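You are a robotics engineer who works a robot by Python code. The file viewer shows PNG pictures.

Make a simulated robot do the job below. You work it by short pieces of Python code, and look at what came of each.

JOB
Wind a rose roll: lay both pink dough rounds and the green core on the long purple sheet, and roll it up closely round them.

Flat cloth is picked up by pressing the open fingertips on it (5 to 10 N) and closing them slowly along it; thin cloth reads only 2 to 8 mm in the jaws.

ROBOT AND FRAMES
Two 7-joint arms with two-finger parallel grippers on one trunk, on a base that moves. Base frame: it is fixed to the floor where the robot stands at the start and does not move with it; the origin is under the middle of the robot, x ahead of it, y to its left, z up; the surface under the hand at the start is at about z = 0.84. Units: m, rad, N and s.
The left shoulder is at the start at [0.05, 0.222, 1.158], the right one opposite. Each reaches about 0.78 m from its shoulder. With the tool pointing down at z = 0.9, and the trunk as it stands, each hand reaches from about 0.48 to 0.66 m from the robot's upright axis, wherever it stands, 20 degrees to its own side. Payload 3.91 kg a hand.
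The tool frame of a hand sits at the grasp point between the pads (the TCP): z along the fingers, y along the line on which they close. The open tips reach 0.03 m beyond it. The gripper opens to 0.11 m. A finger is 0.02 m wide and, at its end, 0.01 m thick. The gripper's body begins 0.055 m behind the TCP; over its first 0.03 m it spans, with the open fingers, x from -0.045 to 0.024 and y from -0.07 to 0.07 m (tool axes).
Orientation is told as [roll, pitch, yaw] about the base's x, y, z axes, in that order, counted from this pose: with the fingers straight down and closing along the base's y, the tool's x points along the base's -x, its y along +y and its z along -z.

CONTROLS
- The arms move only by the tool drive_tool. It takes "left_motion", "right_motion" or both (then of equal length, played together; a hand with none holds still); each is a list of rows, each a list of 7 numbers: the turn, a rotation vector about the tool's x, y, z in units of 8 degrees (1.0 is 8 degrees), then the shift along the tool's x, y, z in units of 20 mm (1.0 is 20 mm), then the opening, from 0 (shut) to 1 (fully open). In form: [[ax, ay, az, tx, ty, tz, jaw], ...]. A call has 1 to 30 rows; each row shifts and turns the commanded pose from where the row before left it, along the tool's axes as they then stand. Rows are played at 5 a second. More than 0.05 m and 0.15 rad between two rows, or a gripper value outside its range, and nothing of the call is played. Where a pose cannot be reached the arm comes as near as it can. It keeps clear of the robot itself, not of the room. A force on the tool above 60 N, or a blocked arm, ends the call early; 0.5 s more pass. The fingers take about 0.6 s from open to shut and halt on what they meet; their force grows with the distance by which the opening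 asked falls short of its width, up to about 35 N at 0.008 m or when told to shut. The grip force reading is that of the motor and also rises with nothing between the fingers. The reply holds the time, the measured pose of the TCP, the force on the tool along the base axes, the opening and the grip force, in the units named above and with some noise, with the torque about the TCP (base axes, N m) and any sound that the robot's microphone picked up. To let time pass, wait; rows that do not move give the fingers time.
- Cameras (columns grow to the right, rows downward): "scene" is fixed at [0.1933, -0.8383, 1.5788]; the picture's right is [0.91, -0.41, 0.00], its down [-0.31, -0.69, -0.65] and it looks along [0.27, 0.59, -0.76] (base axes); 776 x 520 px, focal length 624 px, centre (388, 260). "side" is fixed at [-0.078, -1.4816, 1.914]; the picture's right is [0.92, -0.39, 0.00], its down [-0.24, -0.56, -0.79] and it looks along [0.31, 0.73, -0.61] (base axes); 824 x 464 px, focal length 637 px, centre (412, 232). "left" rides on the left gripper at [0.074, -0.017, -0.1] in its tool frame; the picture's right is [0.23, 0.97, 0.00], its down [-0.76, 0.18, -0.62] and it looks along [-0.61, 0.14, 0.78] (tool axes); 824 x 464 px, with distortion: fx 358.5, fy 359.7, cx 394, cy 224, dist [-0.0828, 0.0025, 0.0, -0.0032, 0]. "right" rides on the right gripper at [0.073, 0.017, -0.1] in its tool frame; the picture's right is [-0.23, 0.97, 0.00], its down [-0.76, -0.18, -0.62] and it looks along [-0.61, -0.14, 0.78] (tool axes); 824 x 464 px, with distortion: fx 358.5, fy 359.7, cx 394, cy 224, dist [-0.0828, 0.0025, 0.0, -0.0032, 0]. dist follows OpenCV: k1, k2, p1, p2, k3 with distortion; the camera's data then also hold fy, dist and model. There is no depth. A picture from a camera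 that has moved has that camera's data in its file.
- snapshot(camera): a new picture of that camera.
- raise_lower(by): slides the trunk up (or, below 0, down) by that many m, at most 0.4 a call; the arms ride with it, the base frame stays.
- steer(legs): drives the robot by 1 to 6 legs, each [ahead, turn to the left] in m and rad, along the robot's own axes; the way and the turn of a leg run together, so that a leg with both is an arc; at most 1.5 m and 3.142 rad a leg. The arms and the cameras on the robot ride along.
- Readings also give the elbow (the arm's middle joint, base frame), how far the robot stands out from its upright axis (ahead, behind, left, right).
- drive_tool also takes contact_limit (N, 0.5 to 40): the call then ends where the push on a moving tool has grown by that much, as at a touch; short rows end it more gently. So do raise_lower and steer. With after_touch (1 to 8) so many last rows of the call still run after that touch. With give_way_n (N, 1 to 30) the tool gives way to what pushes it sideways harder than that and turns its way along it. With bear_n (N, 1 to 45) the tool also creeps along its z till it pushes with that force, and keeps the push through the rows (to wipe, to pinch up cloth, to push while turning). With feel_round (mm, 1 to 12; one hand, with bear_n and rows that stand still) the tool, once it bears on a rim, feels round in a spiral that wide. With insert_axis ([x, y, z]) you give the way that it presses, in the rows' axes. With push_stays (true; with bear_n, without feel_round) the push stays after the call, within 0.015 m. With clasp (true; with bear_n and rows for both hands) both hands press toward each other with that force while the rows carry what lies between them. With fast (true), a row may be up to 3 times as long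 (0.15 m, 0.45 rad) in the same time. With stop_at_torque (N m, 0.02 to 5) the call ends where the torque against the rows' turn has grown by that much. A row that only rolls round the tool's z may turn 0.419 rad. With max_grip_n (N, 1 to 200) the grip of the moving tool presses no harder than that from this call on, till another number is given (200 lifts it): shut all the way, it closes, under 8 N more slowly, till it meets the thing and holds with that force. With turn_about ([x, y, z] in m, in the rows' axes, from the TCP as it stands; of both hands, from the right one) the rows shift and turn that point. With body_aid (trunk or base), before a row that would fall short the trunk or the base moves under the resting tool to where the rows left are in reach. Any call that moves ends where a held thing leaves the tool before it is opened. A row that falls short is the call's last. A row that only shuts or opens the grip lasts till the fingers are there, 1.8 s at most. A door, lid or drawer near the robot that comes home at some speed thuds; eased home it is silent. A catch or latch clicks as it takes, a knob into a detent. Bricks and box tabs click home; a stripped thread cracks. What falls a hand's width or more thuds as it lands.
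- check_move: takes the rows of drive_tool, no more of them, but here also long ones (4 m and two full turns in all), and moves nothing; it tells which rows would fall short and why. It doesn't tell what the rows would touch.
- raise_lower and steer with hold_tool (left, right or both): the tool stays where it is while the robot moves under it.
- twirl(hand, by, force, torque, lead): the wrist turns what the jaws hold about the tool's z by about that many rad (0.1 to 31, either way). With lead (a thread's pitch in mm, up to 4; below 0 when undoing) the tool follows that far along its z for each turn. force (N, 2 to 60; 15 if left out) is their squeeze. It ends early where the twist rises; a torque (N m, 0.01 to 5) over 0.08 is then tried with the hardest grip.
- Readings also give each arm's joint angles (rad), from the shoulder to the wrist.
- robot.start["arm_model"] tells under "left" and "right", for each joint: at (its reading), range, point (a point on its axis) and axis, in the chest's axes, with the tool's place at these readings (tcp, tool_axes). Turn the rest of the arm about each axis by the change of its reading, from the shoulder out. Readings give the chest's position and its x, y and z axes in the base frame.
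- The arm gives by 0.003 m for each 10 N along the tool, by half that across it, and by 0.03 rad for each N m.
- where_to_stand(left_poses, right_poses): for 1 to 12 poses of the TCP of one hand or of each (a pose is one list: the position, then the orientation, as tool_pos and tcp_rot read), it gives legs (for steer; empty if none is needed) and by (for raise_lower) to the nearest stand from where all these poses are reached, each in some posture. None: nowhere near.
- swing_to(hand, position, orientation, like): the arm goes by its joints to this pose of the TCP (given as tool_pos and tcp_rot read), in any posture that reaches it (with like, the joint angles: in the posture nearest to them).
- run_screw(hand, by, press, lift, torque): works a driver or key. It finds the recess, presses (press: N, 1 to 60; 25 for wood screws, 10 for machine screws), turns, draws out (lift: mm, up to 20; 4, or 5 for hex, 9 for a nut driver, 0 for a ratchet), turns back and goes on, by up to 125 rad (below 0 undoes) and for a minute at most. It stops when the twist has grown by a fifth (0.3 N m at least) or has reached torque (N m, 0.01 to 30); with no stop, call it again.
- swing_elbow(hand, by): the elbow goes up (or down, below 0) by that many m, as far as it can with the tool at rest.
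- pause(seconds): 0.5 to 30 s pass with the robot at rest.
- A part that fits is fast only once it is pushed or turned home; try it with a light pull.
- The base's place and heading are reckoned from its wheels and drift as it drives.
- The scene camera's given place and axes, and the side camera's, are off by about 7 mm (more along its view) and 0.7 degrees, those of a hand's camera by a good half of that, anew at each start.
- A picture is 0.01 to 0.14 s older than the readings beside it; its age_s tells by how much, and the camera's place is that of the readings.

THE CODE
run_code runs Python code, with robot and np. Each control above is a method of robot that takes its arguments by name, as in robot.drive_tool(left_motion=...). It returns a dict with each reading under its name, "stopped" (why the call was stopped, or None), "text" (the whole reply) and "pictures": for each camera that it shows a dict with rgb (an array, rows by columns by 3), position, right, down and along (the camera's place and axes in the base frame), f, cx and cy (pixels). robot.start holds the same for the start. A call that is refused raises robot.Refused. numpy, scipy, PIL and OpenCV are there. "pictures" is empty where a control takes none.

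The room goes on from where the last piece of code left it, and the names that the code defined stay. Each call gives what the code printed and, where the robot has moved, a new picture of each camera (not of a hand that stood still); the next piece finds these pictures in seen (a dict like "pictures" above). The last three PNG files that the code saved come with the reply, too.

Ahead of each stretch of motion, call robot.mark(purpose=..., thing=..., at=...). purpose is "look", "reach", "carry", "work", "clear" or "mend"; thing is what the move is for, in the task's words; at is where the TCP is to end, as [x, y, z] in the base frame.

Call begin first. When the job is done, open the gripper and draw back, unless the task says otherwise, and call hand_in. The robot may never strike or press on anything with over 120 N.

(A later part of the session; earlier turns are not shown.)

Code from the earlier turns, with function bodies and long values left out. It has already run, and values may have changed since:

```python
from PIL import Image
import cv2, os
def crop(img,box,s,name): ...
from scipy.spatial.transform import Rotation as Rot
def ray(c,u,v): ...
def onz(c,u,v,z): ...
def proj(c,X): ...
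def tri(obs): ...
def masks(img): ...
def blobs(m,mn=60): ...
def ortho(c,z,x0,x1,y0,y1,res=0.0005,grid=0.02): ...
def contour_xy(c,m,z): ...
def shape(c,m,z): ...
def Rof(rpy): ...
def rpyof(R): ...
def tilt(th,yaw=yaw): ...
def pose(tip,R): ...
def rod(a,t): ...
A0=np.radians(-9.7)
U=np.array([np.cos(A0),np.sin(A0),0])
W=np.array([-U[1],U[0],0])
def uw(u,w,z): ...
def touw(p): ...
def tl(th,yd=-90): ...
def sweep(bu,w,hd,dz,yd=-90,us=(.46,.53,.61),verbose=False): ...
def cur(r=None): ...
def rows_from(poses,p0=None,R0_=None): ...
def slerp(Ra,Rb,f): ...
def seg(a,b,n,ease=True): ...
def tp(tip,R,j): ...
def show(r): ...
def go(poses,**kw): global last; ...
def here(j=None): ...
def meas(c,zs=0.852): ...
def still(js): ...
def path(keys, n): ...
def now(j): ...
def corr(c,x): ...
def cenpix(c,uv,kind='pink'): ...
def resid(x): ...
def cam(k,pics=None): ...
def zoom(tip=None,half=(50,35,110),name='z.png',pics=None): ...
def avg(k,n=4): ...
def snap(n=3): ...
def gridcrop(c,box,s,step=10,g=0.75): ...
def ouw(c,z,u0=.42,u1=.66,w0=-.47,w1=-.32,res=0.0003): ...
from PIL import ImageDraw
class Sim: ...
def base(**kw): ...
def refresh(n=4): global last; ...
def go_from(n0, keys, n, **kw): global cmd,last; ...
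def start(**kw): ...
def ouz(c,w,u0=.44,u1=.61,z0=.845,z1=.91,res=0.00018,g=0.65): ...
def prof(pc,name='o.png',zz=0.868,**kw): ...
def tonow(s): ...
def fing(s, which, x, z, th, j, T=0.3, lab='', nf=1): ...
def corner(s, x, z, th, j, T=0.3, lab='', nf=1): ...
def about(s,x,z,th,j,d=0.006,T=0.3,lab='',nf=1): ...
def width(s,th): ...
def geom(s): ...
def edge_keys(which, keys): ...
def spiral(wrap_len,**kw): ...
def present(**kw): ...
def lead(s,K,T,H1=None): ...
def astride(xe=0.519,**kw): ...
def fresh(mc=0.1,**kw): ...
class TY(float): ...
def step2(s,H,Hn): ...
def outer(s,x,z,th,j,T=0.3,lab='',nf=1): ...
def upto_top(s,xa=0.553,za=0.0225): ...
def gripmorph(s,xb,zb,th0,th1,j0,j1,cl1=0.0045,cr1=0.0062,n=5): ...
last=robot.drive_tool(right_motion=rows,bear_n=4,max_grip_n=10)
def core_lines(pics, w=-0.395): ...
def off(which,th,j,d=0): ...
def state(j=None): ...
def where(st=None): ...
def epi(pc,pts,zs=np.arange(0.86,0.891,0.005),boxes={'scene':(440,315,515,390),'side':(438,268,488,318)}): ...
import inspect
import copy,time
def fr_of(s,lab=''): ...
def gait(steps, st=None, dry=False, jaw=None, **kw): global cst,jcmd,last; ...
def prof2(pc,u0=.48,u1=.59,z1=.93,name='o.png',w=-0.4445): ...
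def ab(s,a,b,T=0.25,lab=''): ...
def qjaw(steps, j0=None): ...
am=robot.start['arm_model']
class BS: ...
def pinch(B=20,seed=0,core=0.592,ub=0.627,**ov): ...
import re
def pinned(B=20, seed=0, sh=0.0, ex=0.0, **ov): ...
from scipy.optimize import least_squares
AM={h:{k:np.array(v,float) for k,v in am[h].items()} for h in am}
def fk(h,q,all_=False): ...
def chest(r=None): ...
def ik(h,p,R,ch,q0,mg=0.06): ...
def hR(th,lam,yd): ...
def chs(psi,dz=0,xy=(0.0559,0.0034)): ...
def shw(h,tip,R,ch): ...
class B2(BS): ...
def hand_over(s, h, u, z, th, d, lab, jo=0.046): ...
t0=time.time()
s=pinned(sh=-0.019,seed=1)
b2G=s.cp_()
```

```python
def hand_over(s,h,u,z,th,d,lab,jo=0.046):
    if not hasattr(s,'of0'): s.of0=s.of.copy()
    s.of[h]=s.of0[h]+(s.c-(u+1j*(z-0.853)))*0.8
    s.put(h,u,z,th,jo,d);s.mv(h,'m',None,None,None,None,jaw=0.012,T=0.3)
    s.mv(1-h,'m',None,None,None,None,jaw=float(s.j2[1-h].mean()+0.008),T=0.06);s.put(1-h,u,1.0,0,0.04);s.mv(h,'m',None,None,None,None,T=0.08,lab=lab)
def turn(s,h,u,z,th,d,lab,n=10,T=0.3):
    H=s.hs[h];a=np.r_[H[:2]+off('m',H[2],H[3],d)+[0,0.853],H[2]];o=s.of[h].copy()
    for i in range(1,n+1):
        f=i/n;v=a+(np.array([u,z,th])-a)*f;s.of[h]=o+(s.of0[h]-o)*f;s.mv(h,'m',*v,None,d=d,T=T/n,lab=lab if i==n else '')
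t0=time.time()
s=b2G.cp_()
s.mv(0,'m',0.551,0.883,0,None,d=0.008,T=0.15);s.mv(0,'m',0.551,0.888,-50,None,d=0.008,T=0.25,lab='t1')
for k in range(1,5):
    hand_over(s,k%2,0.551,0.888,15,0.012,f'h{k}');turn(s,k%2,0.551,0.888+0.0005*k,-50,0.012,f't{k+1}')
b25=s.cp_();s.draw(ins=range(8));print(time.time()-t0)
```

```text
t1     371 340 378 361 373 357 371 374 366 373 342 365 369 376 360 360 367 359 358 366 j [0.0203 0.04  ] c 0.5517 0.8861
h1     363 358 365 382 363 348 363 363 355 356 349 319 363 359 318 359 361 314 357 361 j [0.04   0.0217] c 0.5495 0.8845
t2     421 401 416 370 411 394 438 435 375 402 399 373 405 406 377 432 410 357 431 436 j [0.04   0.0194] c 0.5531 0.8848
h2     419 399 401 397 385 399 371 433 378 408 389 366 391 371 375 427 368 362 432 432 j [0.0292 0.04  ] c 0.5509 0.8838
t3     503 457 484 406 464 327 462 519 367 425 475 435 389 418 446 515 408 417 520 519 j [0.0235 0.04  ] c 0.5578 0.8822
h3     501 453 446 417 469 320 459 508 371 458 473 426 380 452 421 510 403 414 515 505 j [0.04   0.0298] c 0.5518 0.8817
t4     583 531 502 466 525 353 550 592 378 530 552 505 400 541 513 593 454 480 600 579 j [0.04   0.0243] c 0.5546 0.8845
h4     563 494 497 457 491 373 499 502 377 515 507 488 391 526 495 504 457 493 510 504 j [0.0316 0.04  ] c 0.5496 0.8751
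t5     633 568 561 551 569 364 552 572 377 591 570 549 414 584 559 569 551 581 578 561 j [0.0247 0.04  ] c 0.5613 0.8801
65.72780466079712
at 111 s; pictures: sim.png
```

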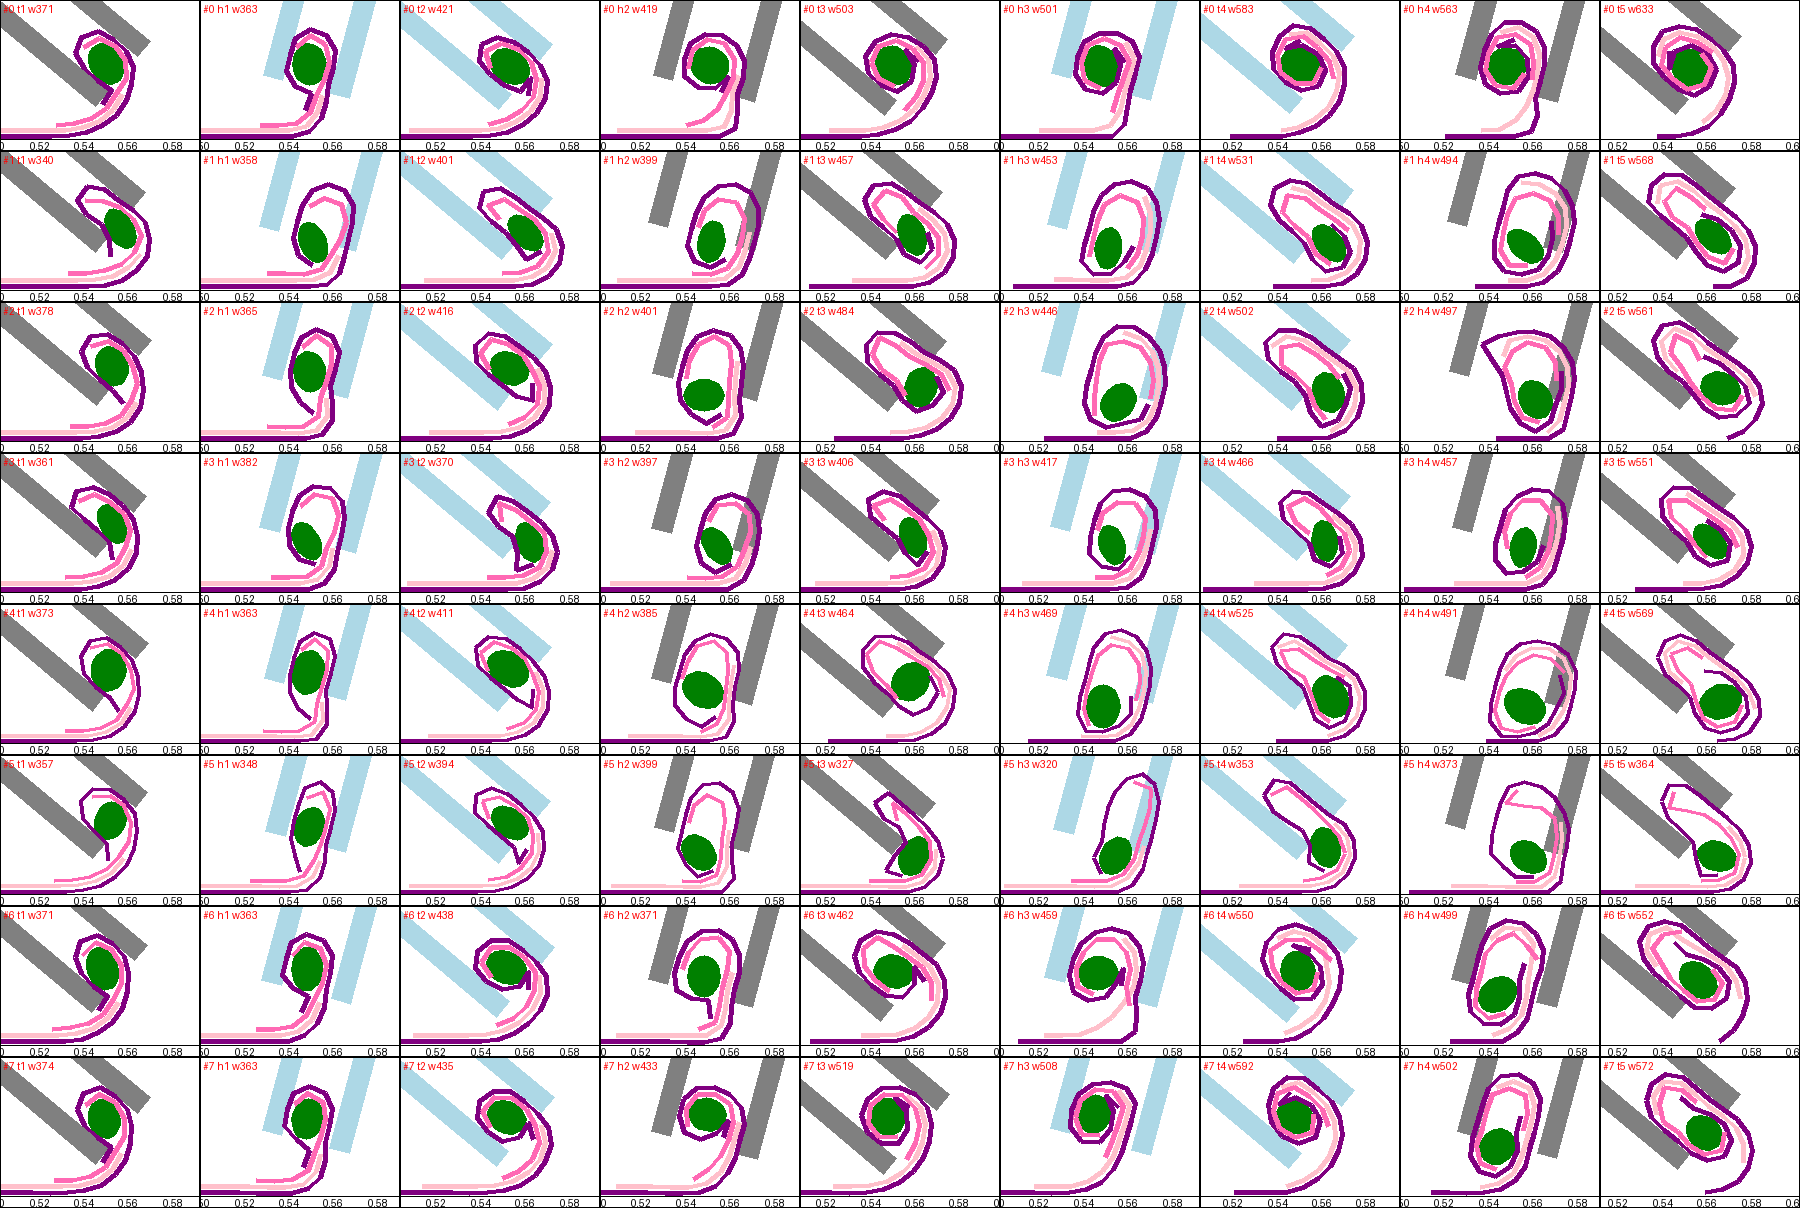

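```python
def curh(h,r=None):
    r=r or last;return np.array(r[h+'_tool_pos']),Rof(r[h+'_tcp_rot'])
YD={'right':90,'left':-90}
def gp(h,u,w,z,th,lam,j,d=0.012):
    # pose of a hand whose tips lie d beyond the point (u,z) on the roll's axis; w is the tips' place along it; lam leans it outward
    R=hR(th,lam if h=='left' else -lam,YD[h]);t=np.radians(th);return tp(uw(u-d*np.sin(t),w,z-d*np.cos(t)),R,j)
def virt(ps,dpsi,adv=0):
    c=np.array([0.0546,0.0021,0]);Rz=Rot.from_euler('z',-dpsi).as_matrix();hd=0.093+dpsi
    return [(c+Rz@(p-c-adv*np.array([np.cos(hd),np.sin(hd),0])),Rz@R,j) for p,R,j in ps]
def rows2(L,Rr):
    return dict(left_motion=rows_from(L,*curh('left')),right_motion=rows_from(Rr,*curh('right')))
def trial(dpsi,W0=-0.2,Ur=0.53,lam=25,dw=0.014,tb=20,tf=-55,adv=0):
    f=lambda h,th,up=0,out=0:gp(h,Ur,W0+(dw+out)*(1 if h=='left' else -1),0.888+up,th,lam,0.04)
    mid=tp(uw(Ur,W0-0.1,0.96),tl(0,0),0.04)
    Rr=[mid,f('right',0,0.02,0.05),f('right',0),f('right',-30),f('right',tf),f('right',tf)];L=[f('left',0,0.12,0.15),f('left',0,0.05,0.12),f('left',0,0.02,0.08),f('left',tb,0.02,0.05),f('left',tb,0,0.02),f('left',tb)]
    for k in range(2):
        for t in np.linspace(0,1,7)[1:]:
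            t=t if k==0 else 1-t;Rr.append(f('right',tf+(tb-tf)*t));L.append(f('left',tb+(tf-tb)*t))
    return robot.check_move(**rows2(virt(L,dpsi,adv),virt(Rr,dpsi,adv)))['text']
for dpsi in (-0.3,-0.4,-0.5): print(dpsi,trial(dpsi),'\n')
```

```text
-0.3 left hand would fall short: row 1, 2, 3, 4, 5, 6, 7, 8, 9, 10, 15, 16, 17, 18 (row 1: joint 7 at its end (1 is at the shoulder); short by 0.034 m and 0.401 rad; the last pose is in reach with the trunk moved by -0.05 m; with body_aid the robot looks for a place from which the rows are in reach)
right hand would fall short: row 2, 3, 4, 5, 6, 7, 8, 9, 10, 11, 12, 13, 14, 15, 16, 17, 18 (row 2: joint 7 at its end (1 is at the shoulder); short by 0.049 m and 1.134 rad; another posture of the arm reaches the last pose; with body_aid the robot looks for a place from which the rows are in reach) 

-0.4 left hand would fall short: row 1, 2, 3, 4, 5, 6, 7, 8, 9, 10, 16, 17, 18 (row 1: joint 7 at its end (1 is at the shoulder); short by 0.036 m and 0.332 rad; another posture of the arm reaches the last pose; with body_aid the robot looks for a place from which the rows are in reach)
right hand would fall short: row 2, 3, 4, 5, 6, 7, 8, 9, 10, 11, 12, 13, 14, 15, 16, 17, 18 (row 2: joint 7 at its end (1 is at the shoulder); short by 0.052 m and 1.187 rad; another posture of the arm reaches the last pose; with body_aid the robot looks for a place from which the rows are in reach) 

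-0.5 left hand would fall short: row 1, 2, 3, 4, 5, 6, 7, 8, 9, 16, 17, 18 (row 1: joint 7 at its end (1 is at the shoulder); short by 0.037 m and 0.262 rad; another posture of the arm reaches the last pose; with body_aid the robot looks for a place from which the rows are in reach)
right hand would fall short: row 2, 3, 4, 5, 6, 7, 8, 9, 10, 11, 12, 13, 14, 15, 16, 17, 18 (row 2: joint 7 at its end (1 is at the shoulder); short by 0.054 m and 1.222 rad; another posture of the arm reaches the last pose; with body_aid the robot looks for a place from which the rows are in reach)
at 111 s; pictures: scene, side
```

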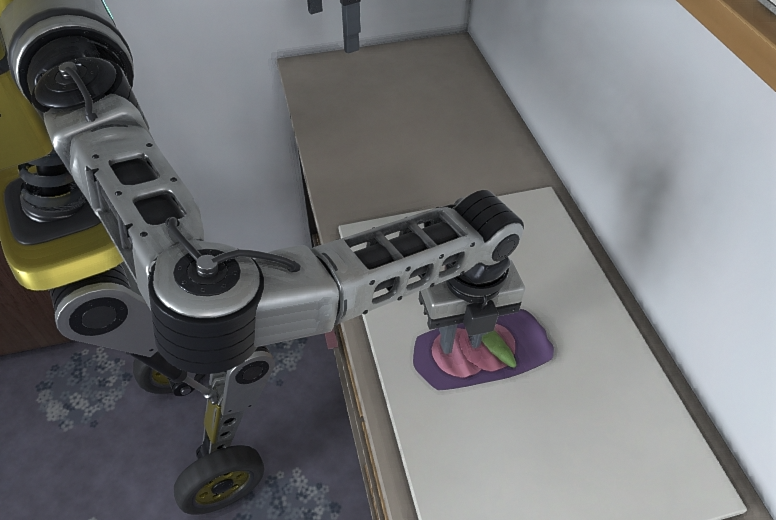

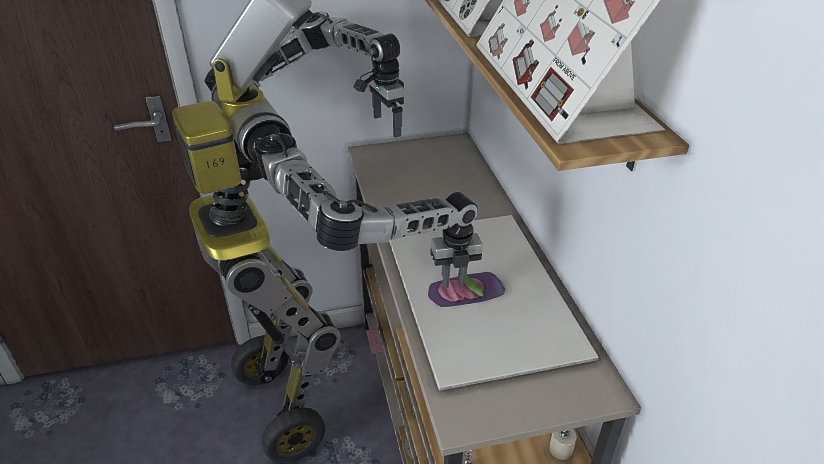

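```python
YD={'right':-90,'left':90}
def trial(dpsi,W0=-0.2,Ur=0.53,lam=25,dw=0.014,tb=20,tf=-55,adv=0,xo=0.02,xl=20):
    f=lambda h,th,up=0,out=0,l=0:gp(h,Ur,W0+(dw+out)*(1 if h=='left' else -1),0.888+up,th,lam+l,0.04)
    Rr=[f('right',0,0.02,0.05),f('right',0),f('right',-30),f('right',tf),f('right',tf)];L=[f('left',0,0.1,0.15),f('left',0,0.02,0.08),f('left',tb,0.02,0.05),f('left',tb,0,0.02),f('left',tb)]
    for k in range(2):
        for t in np.linspace(0,1,9)[1:]:
            e=min(1,1.3*np.sin(np.pi*t));t=t if k==0 else 1-t
            Rr.append(f('right',tf+(tb-tf)*t,*((0.004*e,xo*e,xl*e) if k==0 else ())));L.append(f('left',tb+(tf-tb)*t,*((0.004*e,xo*e,xl*e) if k==1 else ())))
    return robot.check_move(**rows2(virt(L,dpsi,adv),virt(Rr,dpsi,adv)))['text']
for dpsi in (-0.3,-0.4,-0.5): print(dpsi,trial(dpsi),'\n')
```

```text
-0.3 left hand would fall short: row 5, 20, 21 (row 5: joint 2 at its end (1 is at the shoulder); short by 0.005 m and 0.0 rad; the last pose is in reach with the trunk moved by -0.05 m; with body_aid the robot looks for a place from which the rows are in reach) 

-0.4 left hand would fall short: row 20, 21 (row 20: joint 3, 5 at its end (1 is at the shoulder); short by 0.005 m and 0.087 rad; another posture of the arm reaches the last pose; with body_aid the robot looks for a place from which the rows are in reach) 

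-0.5 left hand would fall short: row 20, 21 (row 20: joint 3, 5 at its end (1 is at the shoulder); short by 0.006 m and 0.105 rad; another posture of the arm reaches the last pose; with body_aid the robot looks for a place from which the rows are in reach)
at 111 s; pictures: scene, side
```

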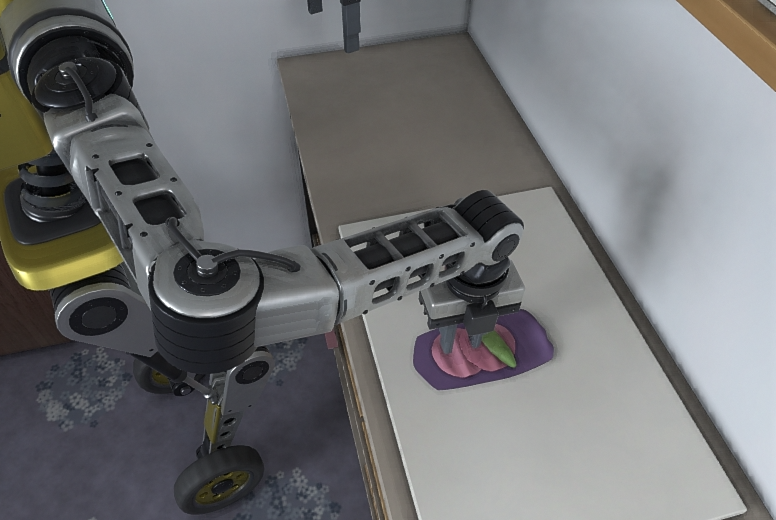

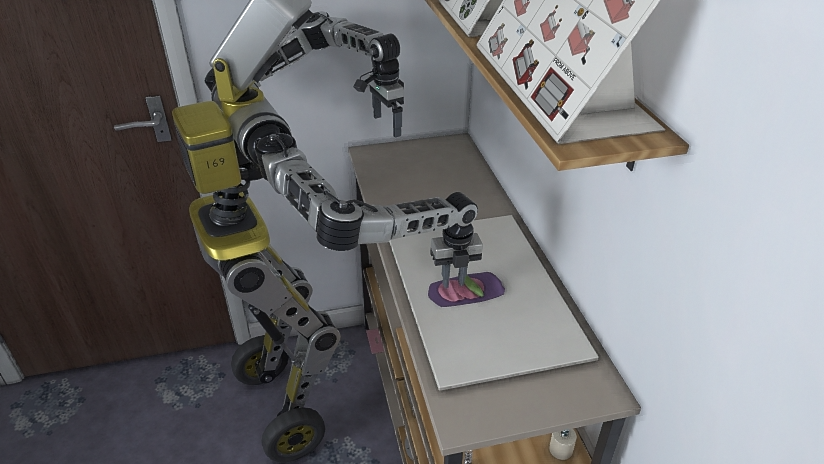

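```python
def virt(ps,dpsi,adv=0,dz=0):
    c=np.array([0.0546,0.0021,0]);Rz=Rot.from_euler('z',-dpsi).as_matrix();hd=0.093+dpsi
    return [(c+Rz@(p-c-adv*np.array([np.cos(hd),np.sin(hd),0]))-[0,0,dz],Rz@R,j) for p,R,j in ps]
def trial(dpsi,W0=-0.2,Ur=0.53,lam=25,dw=0.014,tb=20,tf=-55,adv=0,xo=0.02,xl=20,dz=0,n=6,cyc=4):
    f=lambda h,th,up=0,out=0,l=0:gp(h,Ur,W0+(dw+out)*(1 if h=='left' else -1),0.888+up,th,lam+l,0.04)
    Rr=[f('right',0,0.02,0.05),f('right',0),f('right',-30),f('right',tf),f('right',tf)];L=[f('left',0,0.1,0.15),f('left',0,0.02,0.08),f('left',tb,0.02,0.05),f('left',tb,0,0.02),f('left',tb)]
    for k in range(cyc):
        for t in np.linspace(0,1,n+1)[1:]:
            e=min(1,1.3*np.sin(np.pi*t));t=t if k%2==0 else 1-t
            Rr.append(f('right',tf+(tb-tf)*t,*((0.004*e,xo*e,xl*e) if k%2==0 else ())));L.append(f('left',tb+(tf-tb)*t,*((0.004*e,xo*e,xl*e) if k%2==1 else ())))
    try: return re.sub(r'; with body_aid[^)]*','',robot.check_move(**rows2(virt(L,dpsi,adv,dz),virt(Rr,dpsi,adv,dz)))['text'])
    except robot.Refused as e: return 'REF '+str(e)
print('clash',trial(-0.4,lam=0,dw=0.005,xo=0,xl=0,cyc=1))
for lam,xo,xl in ((25,0,0),(25,0.02,0),(25,0.04,0),(25,0.02,10),(15,0.04,15),(35,0,0)): print(lam,xo,xl,trial(-0.4,lam=lam,xo=xo,xl=xl,cyc=2,tf=-50,n=8),'\n')
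```

```text
clash left hand would fall short: row 2, 3, 4, 5, 6, 7, 8 (row 2: the arm would meet the other arm; short by 0.044 m and 0.0 rad; another posture of the arm reaches the last pose)
right hand would fall short: row 2, 3, 4, 5, 8 (row 2: the arm would meet the other arm; short by 0.018 m and 0.0 rad; another posture of the arm reaches the last pose)
25 0 0 every row is in reach 

25 0.02 0 every row is in reach 

25 0.04 0 every row is in reach 

25 0.02 10 every row is in reach 

15 0.04 15 left hand would fall short: row 5 (row 5: joint 2 at its end (1 is at the shoulder); short by 0.004 m and 0.0 rad; the last pose is in reach with the trunk moved by -0.05 m) 

35 0 0 every row is in reach
at 111 s; pictures: scene, side
```

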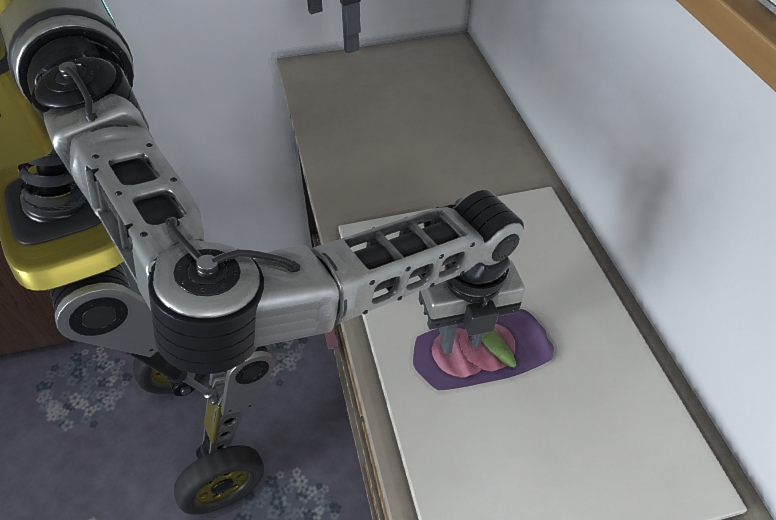

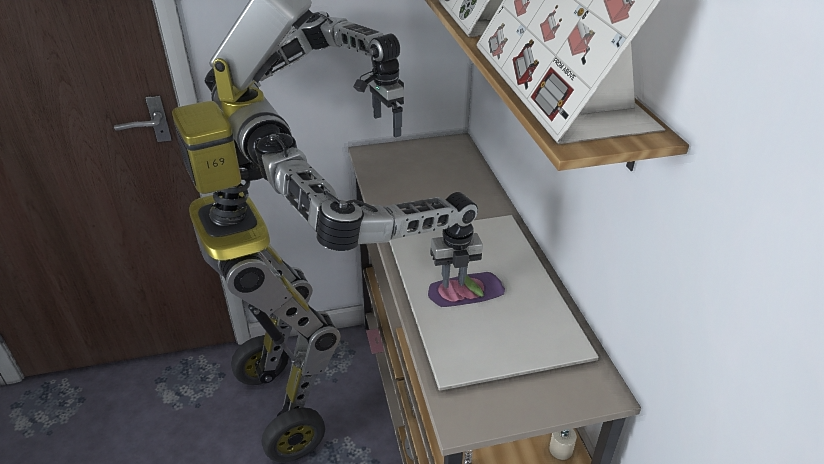

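```python
def hand_over(s,h,u,z,th,d,lab,jo=0.05,err=0.002,sh=0.002):
    if not hasattr(s,'of0'): s.of0=s.of.copy()
    g=np.random.default_rng(s.k);s.of[h]=(s.c-(u+1j*(z-0.853)))+sh+g.uniform(-err,err,s.B)+1j*g.uniform(-err,err,s.B)
    s.put(h,u,z,th,jo,d);s.mv(h,'m',None,None,None,None,jaw=0.012,T=0.3)
    s.mv(1-h,'m',None,None,None,None,jaw=s.j2[1-h]+0.004,T=0.2);s.put(1-h,u,1.0,0,0.04);s.mv(h,'m',None,None,None,None,T=0.04,lab=lab)
src=inspect.getsource(B2.mv);src='\n'.join(l[4:] for l in src.splitlines()).replace("H.copy(),s.j2.copy()","(H.copy(),s.of.copy()),s.j2.copy()");exec(src);B2.mv=mv
src=inspect.getsource(B2.draw);src='\n'.join(l[4:] for l in src.splitlines()).replace("(x,c,e,H,ja","(x,c,e,(H,of),ja").replace("s.of[h,b]","of[h,b]");exec(src);B2.draw=draw
t0=time.time()
s=pinned(sh=-0.019,seed=2,e0=0.1)
s.mv('b',0.5418,0.862,8,0.028);s.mv('b',0.5423,0.8618,11,0.021,jaw=0.015);s.__class__=B2;s.two();s.jc=[0.012,0.04];s.Fmax=9.;b2G=s.cp_()
s.mv(0,'m',0.551,0.885,0,None,d=0.008,T=0.15);s.mv(0,'m',0.551,0.890,-55,None,d=0.008,T=0.25,lab='t1')
for k in range(1,5):
    hand_over(s,k%2,0.551,0.891,20,0.010,f'h{k}');turn(s,k%2,0.551,0.891,-50,0.010,f't{k+1}')
    if k==3: b24=s.cp_()
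b25=s.cp_();s.draw(ins=range(8));print(time.time()-t0)
```

```text
pin     282 278 282 280 279 284 284 286 285 283 279 282 284 277 284 282 284 285 279 280
t1     372 367 374 378 380 361 390 377 391 389 380 388 367 365 374 393 385 376 369 369 j [0.0199 0.04  ] c 0.5511 0.8883
h1     363 341 361 325 326 330 361 361 367 362 315 378 336 364 334 364 345 361 354 327 j [0.04   0.0225] c 0.5518 0.8855
t2     437 294 434 369 359 365 437 445 422 439 373 461 378 424 386 441 371 375 394 365 j [0.04   0.0199] c 0.5545 0.8867
h2     449 304 438 359 352 363 444 446 443 444 373 469 363 446 363 449 365 277 370 357 j [0.0275 0.04  ] c 0.5544 0.886
t3     546 292 527 437 404 434 541 531 543 542 446 564 447 543 435 551 441 276 416 427 j [0.0244 0.04  ] c 0.5535 0.8864
h3     532 300 520 454 387 409 528 507 497 529 452 542 443 521 445 537 454 300 442 412 j [0.04   0.0285] c 0.5529 0.8854
t4     632 291 595 536 422 444 626 592 575 609 541 646 531 610 544 625 535 296 540 417 j [0.04  0.025] c 0.5539 0.885
h4     627 301 582 522 451 469 596 560 496 553 525 648 519 578 542 579 519 295 545 453 j [0.0312 0.04  ] c 0.5525 0.882
t5     720 289 638 573 457 478 638 589 456 546 584 722 506 685 569 624 552 297 608 463 j [0.0246 0.04  ] c 0.5587 0.8817
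63.6384756565094
at 111 s; pictures: sim.png
```

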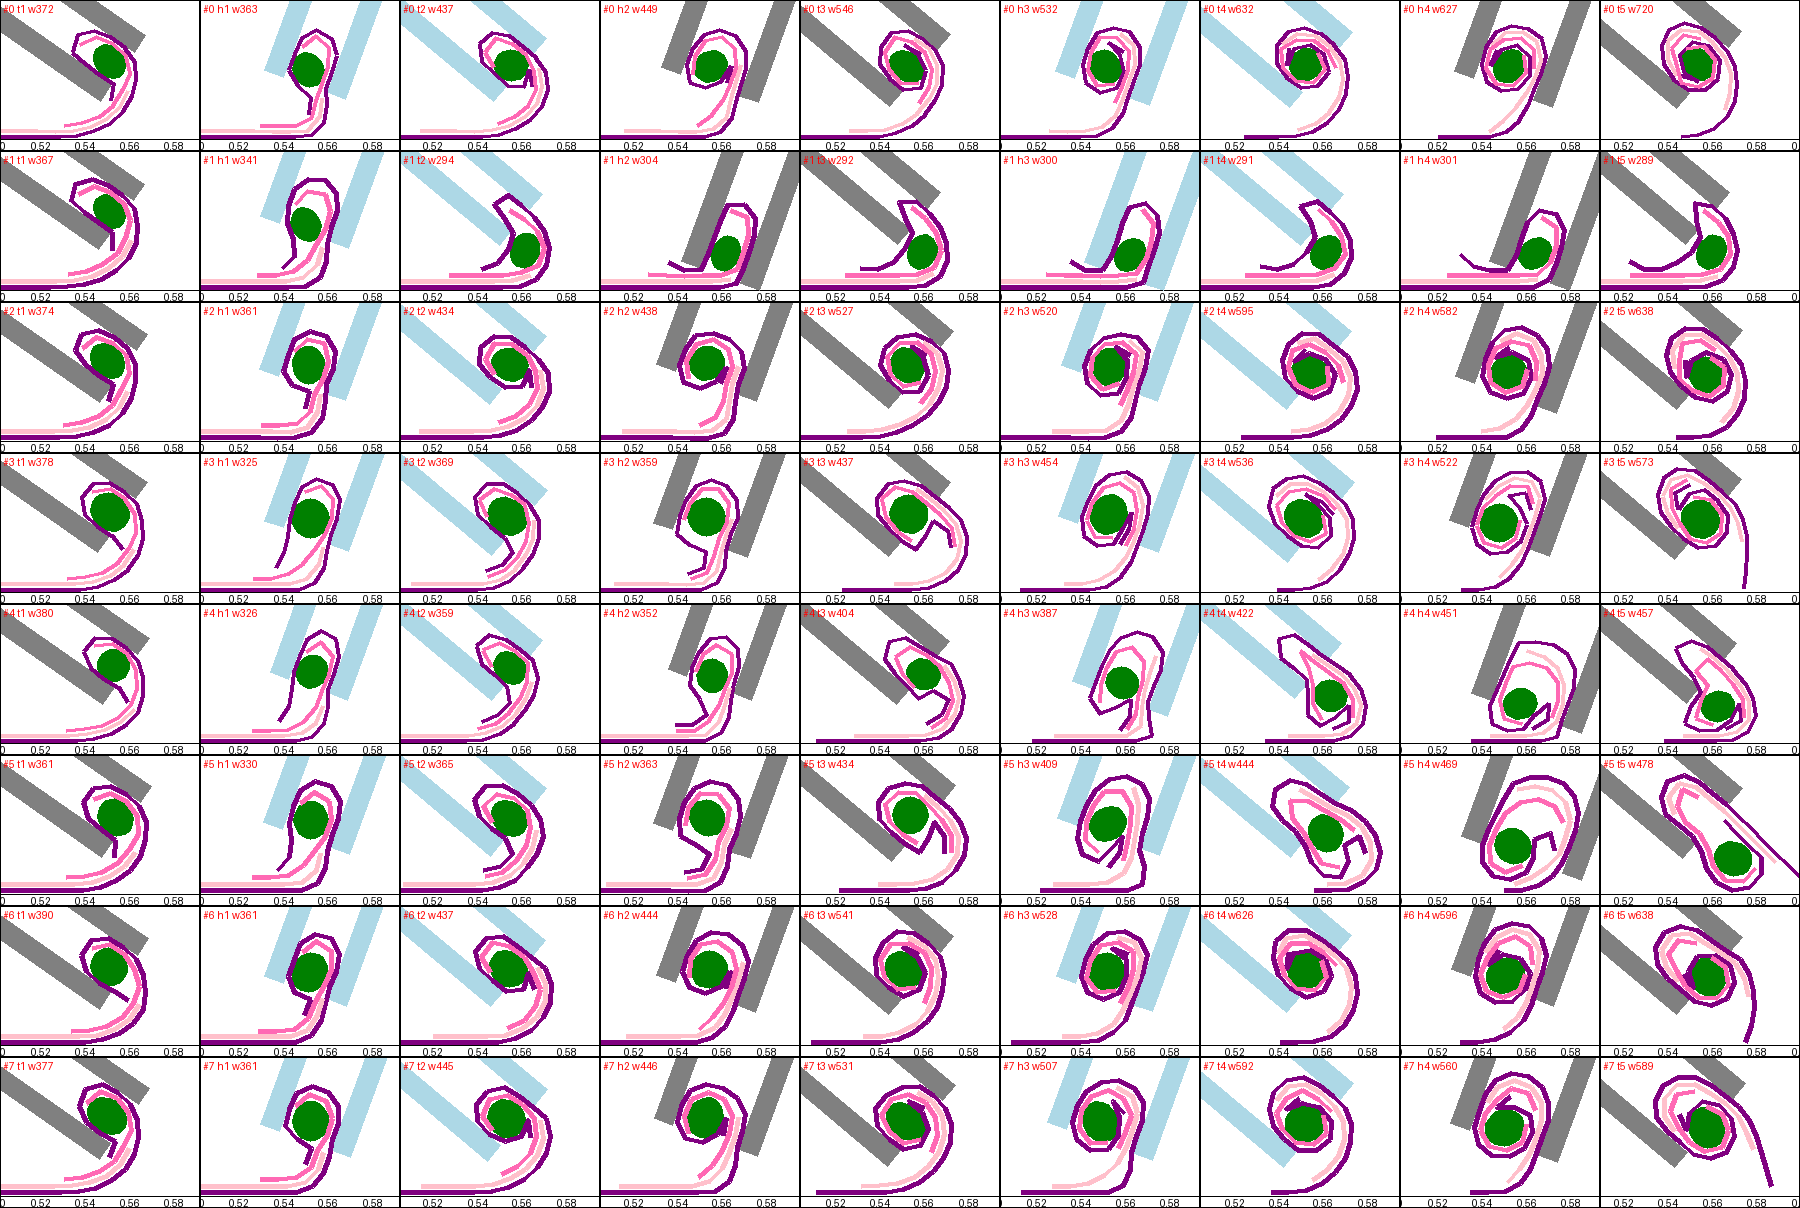

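```python
from scipy.spatial import cKDTree
def boxpts(x,y,z,st=0.005):
    g=[np.linspace(a,b,max(2,int((b-a)/st)+1)) for a,b in (x,y,z)];Pn=np.stack(np.meshgrid(*g,indexing='ij'),-1);m=np.ones(Pn.shape[:3],bool);m[1:-1,1:-1,1:-1]=False;return Pn[m]
def handpts(h,j):
    sy=1 if h=='right' else -1;parts={}
    f=[]
    for z in np.linspace(0.03,-0.055,18):
        hw=0.010+0.014*(0.03-z)/0.085;t=0.010 if z>0.01 else 0.014+0.006*(0.01-z)/0.065
        for sg in(1,-1): f+=[(x,sg*(j/2+y),z) for x in np.linspace(-hw,hw,7) for y in (0,t/2,t)]
    parts['fingers']=np.array(f);parts['body']=np.vstack([boxpts((-.032,.028),(-.07,.07),(-.095,-.055)),boxpts((-.047,-.03),(-.03,.03),(-.095,-.055))])
    parts['wrist']=np.array([(0.048*np.cos(a),0.048*np.sin(a),z) for a in np.arange(0,6.28,.15) for z in np.arange(-.24,-.09,.007)])
    al=np.array([-.61,-.14*sy,.78]);ri=np.array([-.23*sy,.97,0]);dn=np.cross(al,ri);q=boxpts((-.023,.023),(-.023,.023),(-.026,.002))
    parts['camera']=np.vstack([np.array([.074,.017*sy,-.1])+q@np.array([ri,dn,al]),boxpts((.04,.08),(.017*sy-.015,.017*sy+.015),(-.135,-.115))]);return parts
def clear(Lp,Rp,v=False):
    A={k:Lp[0]+q@Lp[1].T for k,q in handpts('left',Lp[2]).items()};Bq={k:Rp[0]+q@Rp[1].T for k,q in handpts('right',Rp[2]).items()};o=[]
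    for kb,b in Bq.items():
        T=cKDTree(b)
        for ka,a in A.items(): o.append((round(float(T.query(a)[0].min()),4),'L '+ka,'R '+kb))
    o.sort();low=[(k,round(float(min(D['body'][:,2].min(),D['camera'][:,2].min())),4),round(float(D['fingers'][:,2].min()),4)) for k,D in (('L',A),('R',Bq))]
    return o[:3],low
W0=-0.198;Ur=0.525
def G(h,th,lam=25,dw=0.014,j=0.03,d=0.008,u=None,z=0.884): return gp(h,Ur if u is None else u,W0+dw*(1 if h=='left' else -1),z,th,lam,j,d)
for tb in (0,10,20): print('first',tb,clear(G('left',tb,dw=0.016,j=0.05),G('right',-57,0,0.008,0.02)))
for tb,tf in ((10,-45),(20,-45),(20,-55)): print('later',tb,tf,clear(G('left',tb,j=0.05),G('right',tf)))
for lam,xo,xl in ((25,0,0),(25,0.02,10),(25,0.03,15),(25,0.04,15),(30,0.025,10),(35,0.01,5)): print('cross',lam,xo,xl,clear(G('left',-15,lam),G('right',-15,lam+xl,0.014+xo,0.05))[0][:2])
for dpsi in (-0.3,-0.36,-0.42):
  for dz in (0,-0.05):
    w=W0-0.008;Rr=[tp(uw(0.545,w,0.89),tl(0),.03),tp(uw(0.603,w,0.856),tl(5),.03),tp(uw(0.52,w,0.872),tl(0),.03),tp(uw(0.50,w,0.878),tl(29),.03),tp(uw(0.52,w,0.868),tl(-42),.03),tp(uw(0.53,w,0.86),tl(13),.03),G('right',-57,0,0.008),G('right',-57,0,0.008)]
    L=[gp('left',0.45,0.0,1.03,0,25,.05)]*6+[G('left',10,dw=.06,z=0.93),G('left',10,dw=0.016)]
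    for k in range(3):
        for t in np.linspace(0,1,7)[1:]:
            e=min(1,1.3*np.sin(np.pi*t));a=G('right' if k%2==0 else 'left',-48+66*t,25+15*e,0.014+0.03*e,0.05);b=G('left' if k%2==0 else 'right',18-66*t)
            Rr.append((a,b)[k%2]);L.append((b,a)[k%2])
    print(dpsi,dz,re.sub(r'; with body_aid[^)]*','',robot.check_move(**rows2(virt(L,dpsi,0,dz),virt(Rr,dpsi,0,dz)))['text']))
```

```text
first 0 ([(0.0017, 'L body', 'R camera'), (0.0021, 'L fingers', 'R fingers'), (0.0066, 'L body', 'R body')], [('L', 0.9332, 0.8718), ('R', 0.8672, 0.8629)])
first 10 ([(0.0014, 'L fingers', 'R fingers'), (0.0066, 'L body', 'R body'), (0.0109, 'L body', 'R camera')], [('L', 0.9265, 0.8659), ('R', 0.8672, 0.8629)])
first 20 ([(0.0017, 'L fingers', 'R fingers'), (0.0066, 'L body', 'R body'), (0.0185, 'L fingers', 'R body')], [('L', 0.9122, 0.8605), ('R', 0.8672, 0.8629)])
later 10 -45 ([(0.0157, 'L fingers', 'R fingers'), (0.0248, 'L body', 'R camera'), (0.0404, 'L camera', 'R body')], [('L', 0.9265, 0.8659), ('R', 0.8738, 0.8577)])
later 20 -45 ([(0.0163, 'L fingers', 'R fingers'), (0.0341, 'L body', 'R camera'), (0.0492, 'L body', 'R body')], [('L', 0.9122, 0.8605), ('R', 0.8738, 0.8577)])
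later 20 -55 ([(0.0176, 'L fingers', 'R fingers'), (0.047, 'L body', 'R camera'), (0.0492, 'L body', 'R body')], [('L', 0.9122, 0.8605), ('R', 0.8585, 0.8565)])
cross 25 0 0 [(0.0001, 'L camera', 'R camera'), (0.0044, 'L camera', 'R wrist')]
cross 25 0.02 10 [(0.0015, 'L camera', 'R camera'), (0.0308, 'L fingers', 'R fingers')]
cross 25 0.03 15 [(0.0144, 'L camera', 'R camera'), (0.0413, 'L fingers', 'R fingers')]
cross 25 0.04 15 [(0.0244, 'L camera', 'R camera'), (0.0513, 'L fingers', 'R fingers')]
cross 30 0.025 10 [(0.0247, 'L camera', 'R camera'), (0.0367, 'L fingers', 'R fingers')]
cross 35 0.01 5 [(0.0222, 'L fingers', 'R fingers'), (0.0249, 'L camera', 'R camera')]
-0.3 0 right hand would fall short: row 7, 8, 9 (row 7: joint 5 at its end (1 is at the shoulder); short by 0.004 m and 0.14 rad; another posture of the arm reaches the last pose)
-0.3 -0.05 right hand would fall short: row 7, 8 (row 7: joint 5 at its end (1 is at the shoulder); short by 0.002 m and 0.052 rad; another posture of the arm reaches the last pose)
-0.36 0 right hand would fall short: row 7, 8, 9 (row 7: joint 5 at its end (1 is at the shoulder); short by 0.004 m and 0.14 rad; another posture of the arm reaches the last pose)
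-0.36 -0.05 every row is in reach
-0.42 0 right hand would fall short: row 7, 8, 9 (row 7: joint 5 at its end (1 is at the shoulder); short by 0.003 m and 0.122 rad; another posture of the arm reaches the last pose)
-0.42 -0.05 every row is in reach
at 111 s; pictures: scene, side
```

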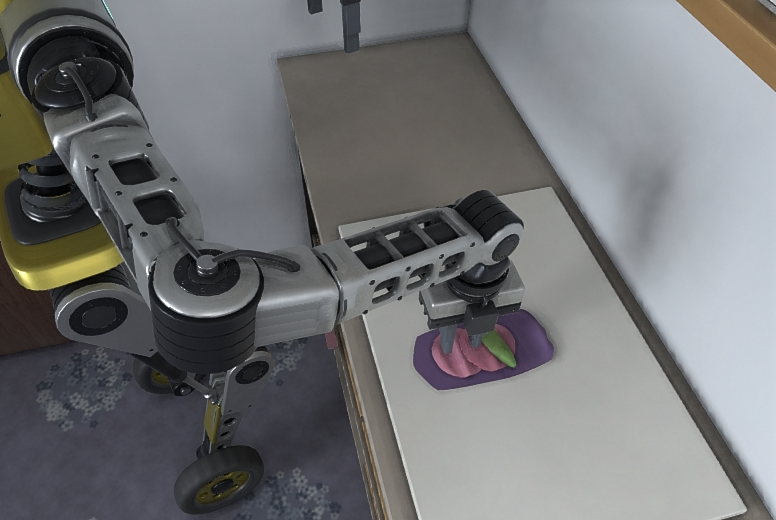

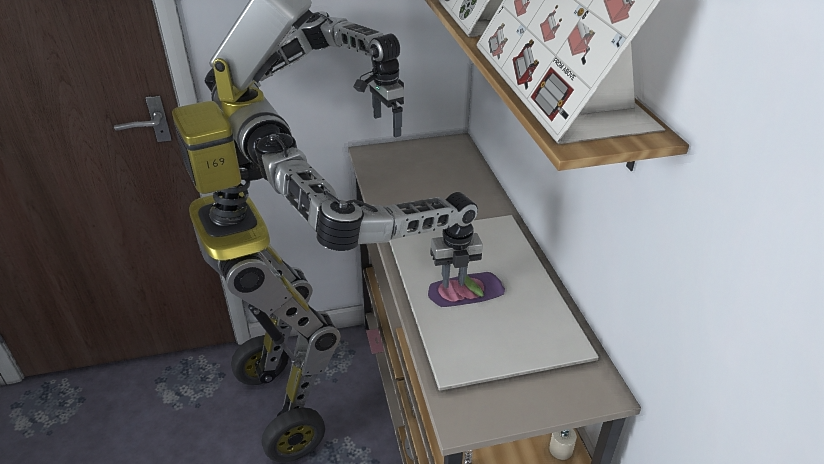

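```python
robot.mark(purpose='mend',thing='purple sheet',at=[float(x) for x in uw(0.5485,-0.368,0.886)])
go(path([now(0.027),(0.22,0.528,-0.390,0.889,0,0.04),(0.6,0.5485,-0.370,0.887,0,0.11),(0.7,0.5485,-0.368,0.881,0,0.11),(1,0.5485,-0.368,0.8595,0,0.11)],11),max_grip_n=8)
pc=zoom(half=(60,42,200))
Image.fromarray(np.vstack([ouw(cam(k,pc),0.858,u0=.44,u1=.68,w0=-.47,w1=-.32,res=0.00025) for k in ('right','scene')])).save('o.png')
```

```text
t 113.5 stop None tip uwz [ 0.5478 -0.3688  0.8613] tilt 0.1 F uwz [ 0.4 -0.4 -0.6] w 0.1099 g 0.0 q [1.592, 1.457, -1.861, 1.606, -1.578, 1.306, -1.159]
at 114 s; pictures: scene, right, side, z.png, o.png
```

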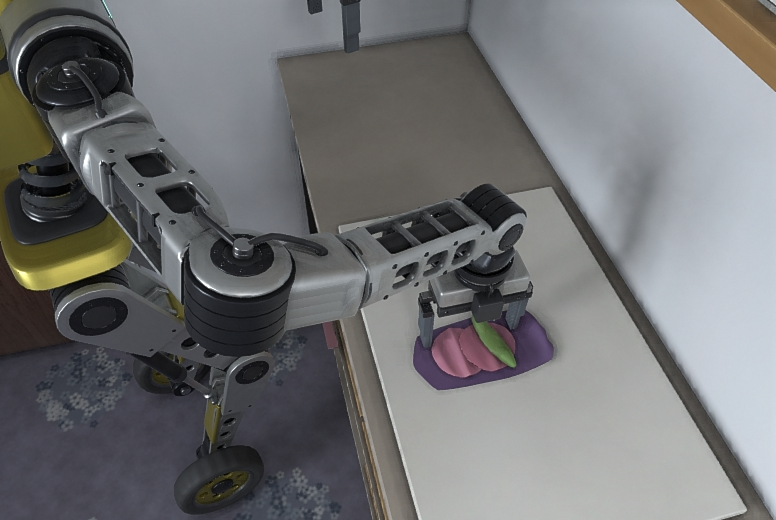

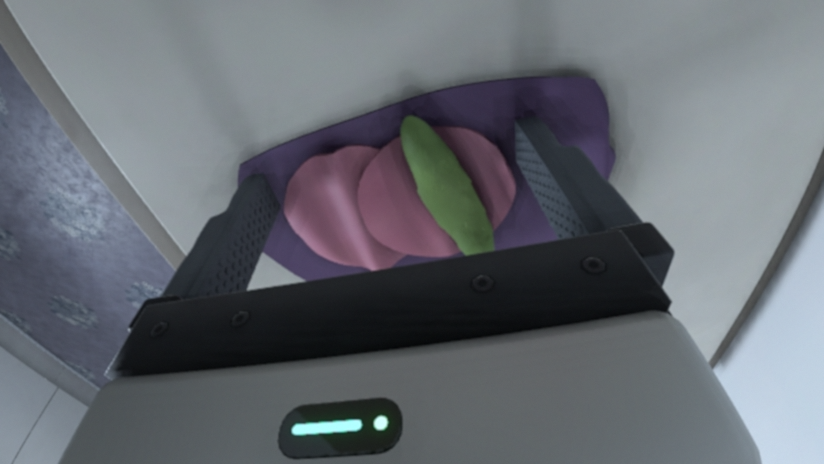

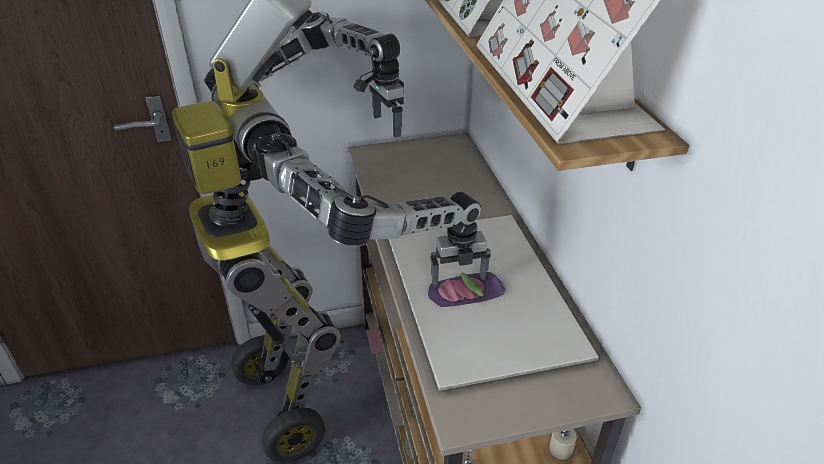

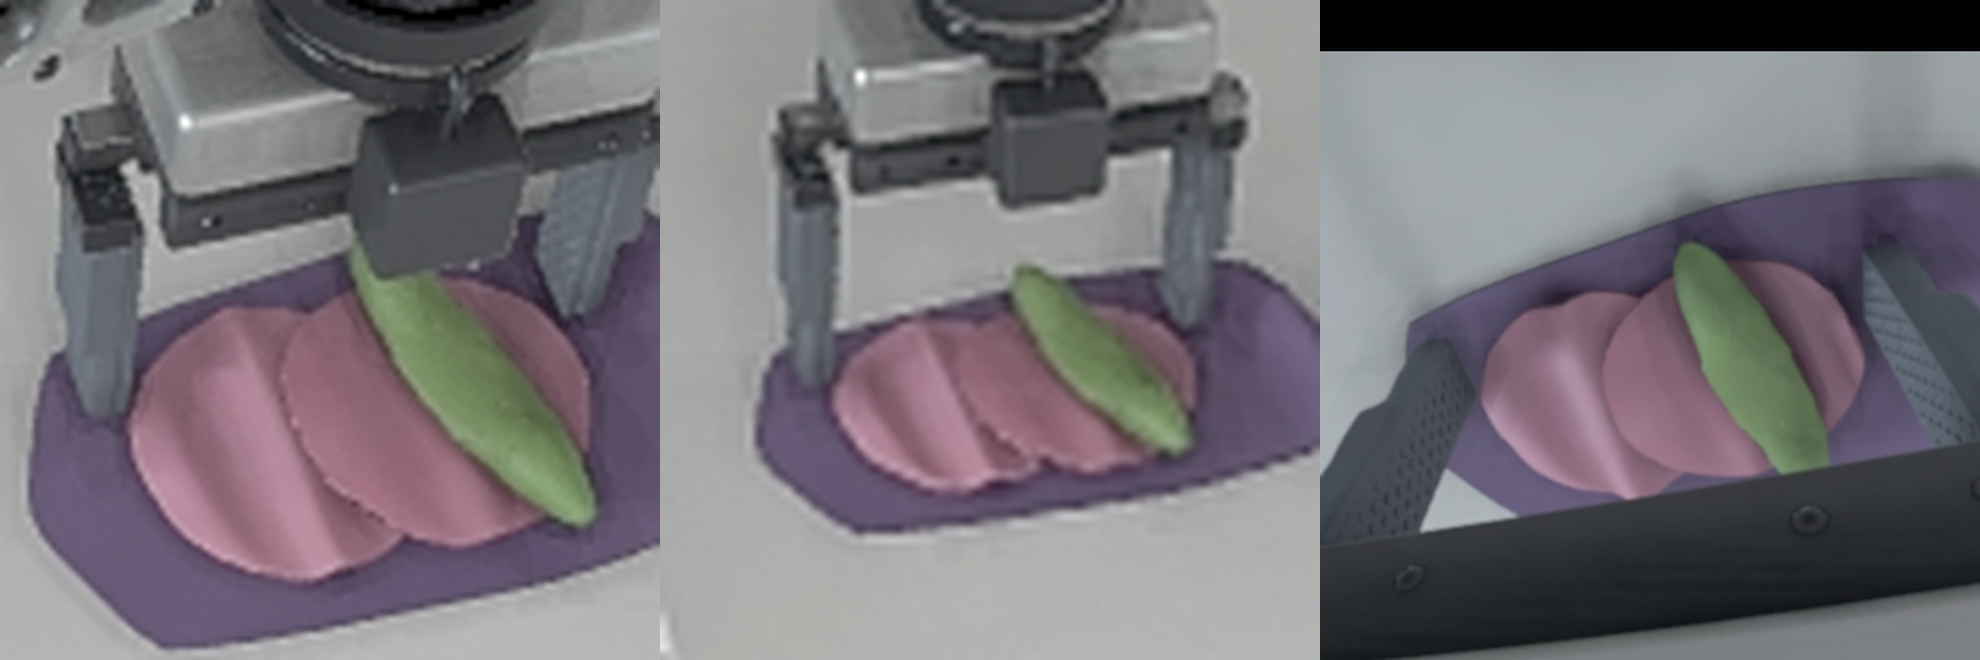

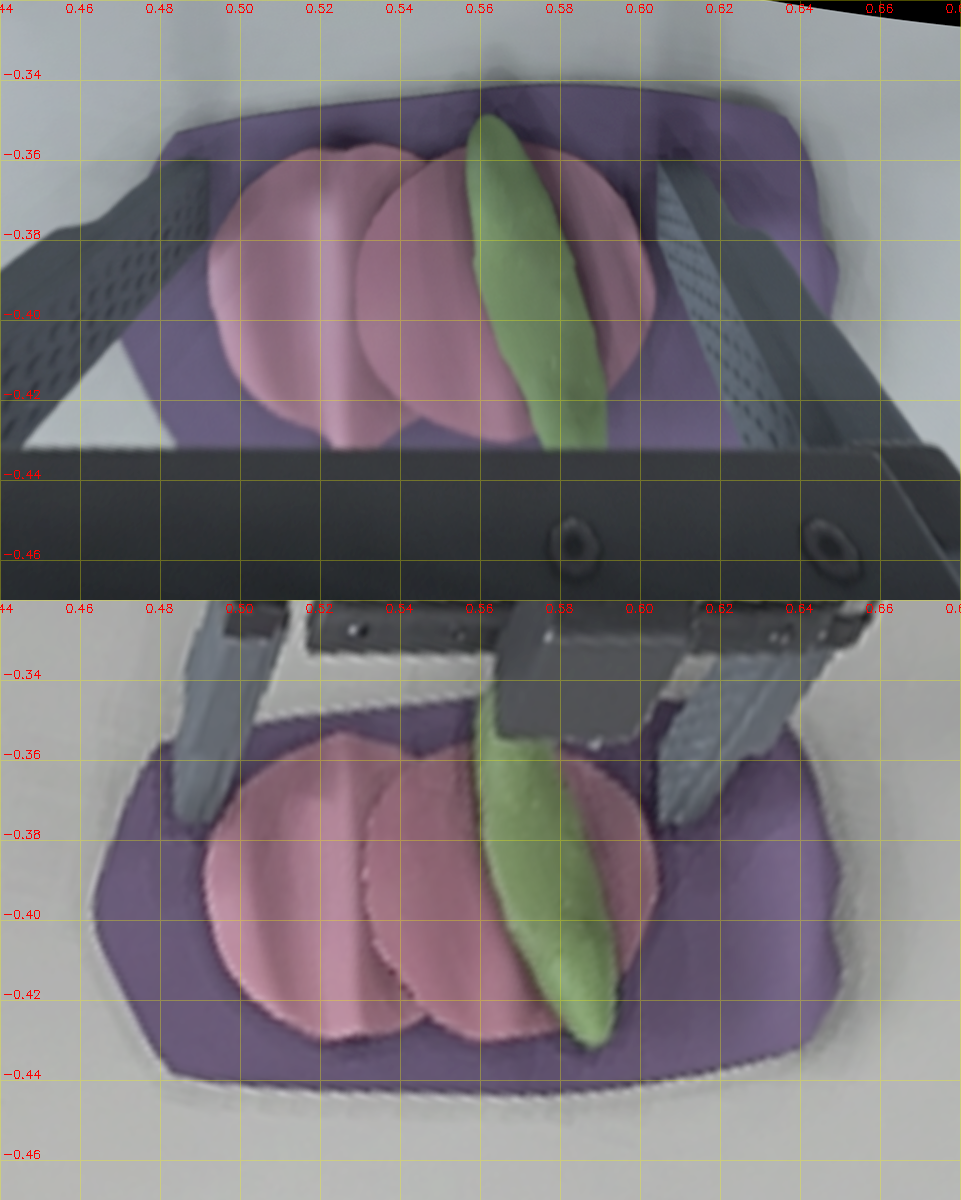

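```python
go(path([now(0.11),(1,0.5482,-0.3685,0.8562,0,0.11)],2))
def slide_rows(du,dw,fs,j):
    p,R=cur();d=R.T@(du*U+dw*W);return [[0,0,0,*map(float,d*f/0.02),j/0.11] for f in np.array(fs)/np.sum(fs)]
robot.mark(purpose='mend',thing='purple sheet',at=[float(x) for x in uw(0.513,-0.173,0.885)])
last=robot.drive_tool(right_motion=still([0.11]*3)+slide_rows(-0.0063,0.035,[.5,1,1,1,.7],0.11),bear_n=5,push_stays=True);show(last);print(last['right_wrist_torque'])
pc=zoom(half=(60,42,200))
Image.fromarray(np.vstack([ouw(cam(k,pc),0.858,u0=.43,u1=.67,w0=-.44,w1=-.29,res=0.00025) for k in ('right','scene')])).save('o.png')
```

```text
t 114.3 stop None tip uwz [ 0.5473 -0.367   0.8569] tilt 0.2 F uwz [-0.2 -0.1  2.6] w 0.1098 g 0.0 q [1.583, 1.452, -1.866, 1.6, -1.578, 1.292, -1.159]
t 116.4 stop None tip uwz [ 0.5427 -0.3341  0.8568] tilt 0.0 F uwz [ 0.4 -1.8  4.6] w 0.1099 g 0.1 q [1.571, 1.426, -1.854, 1.691, -1.609, 1.293, -1.037]
[-0.07, 0.08, 0.06]
at 116 s; pictures: scene, right, side, z.png, o.png
```

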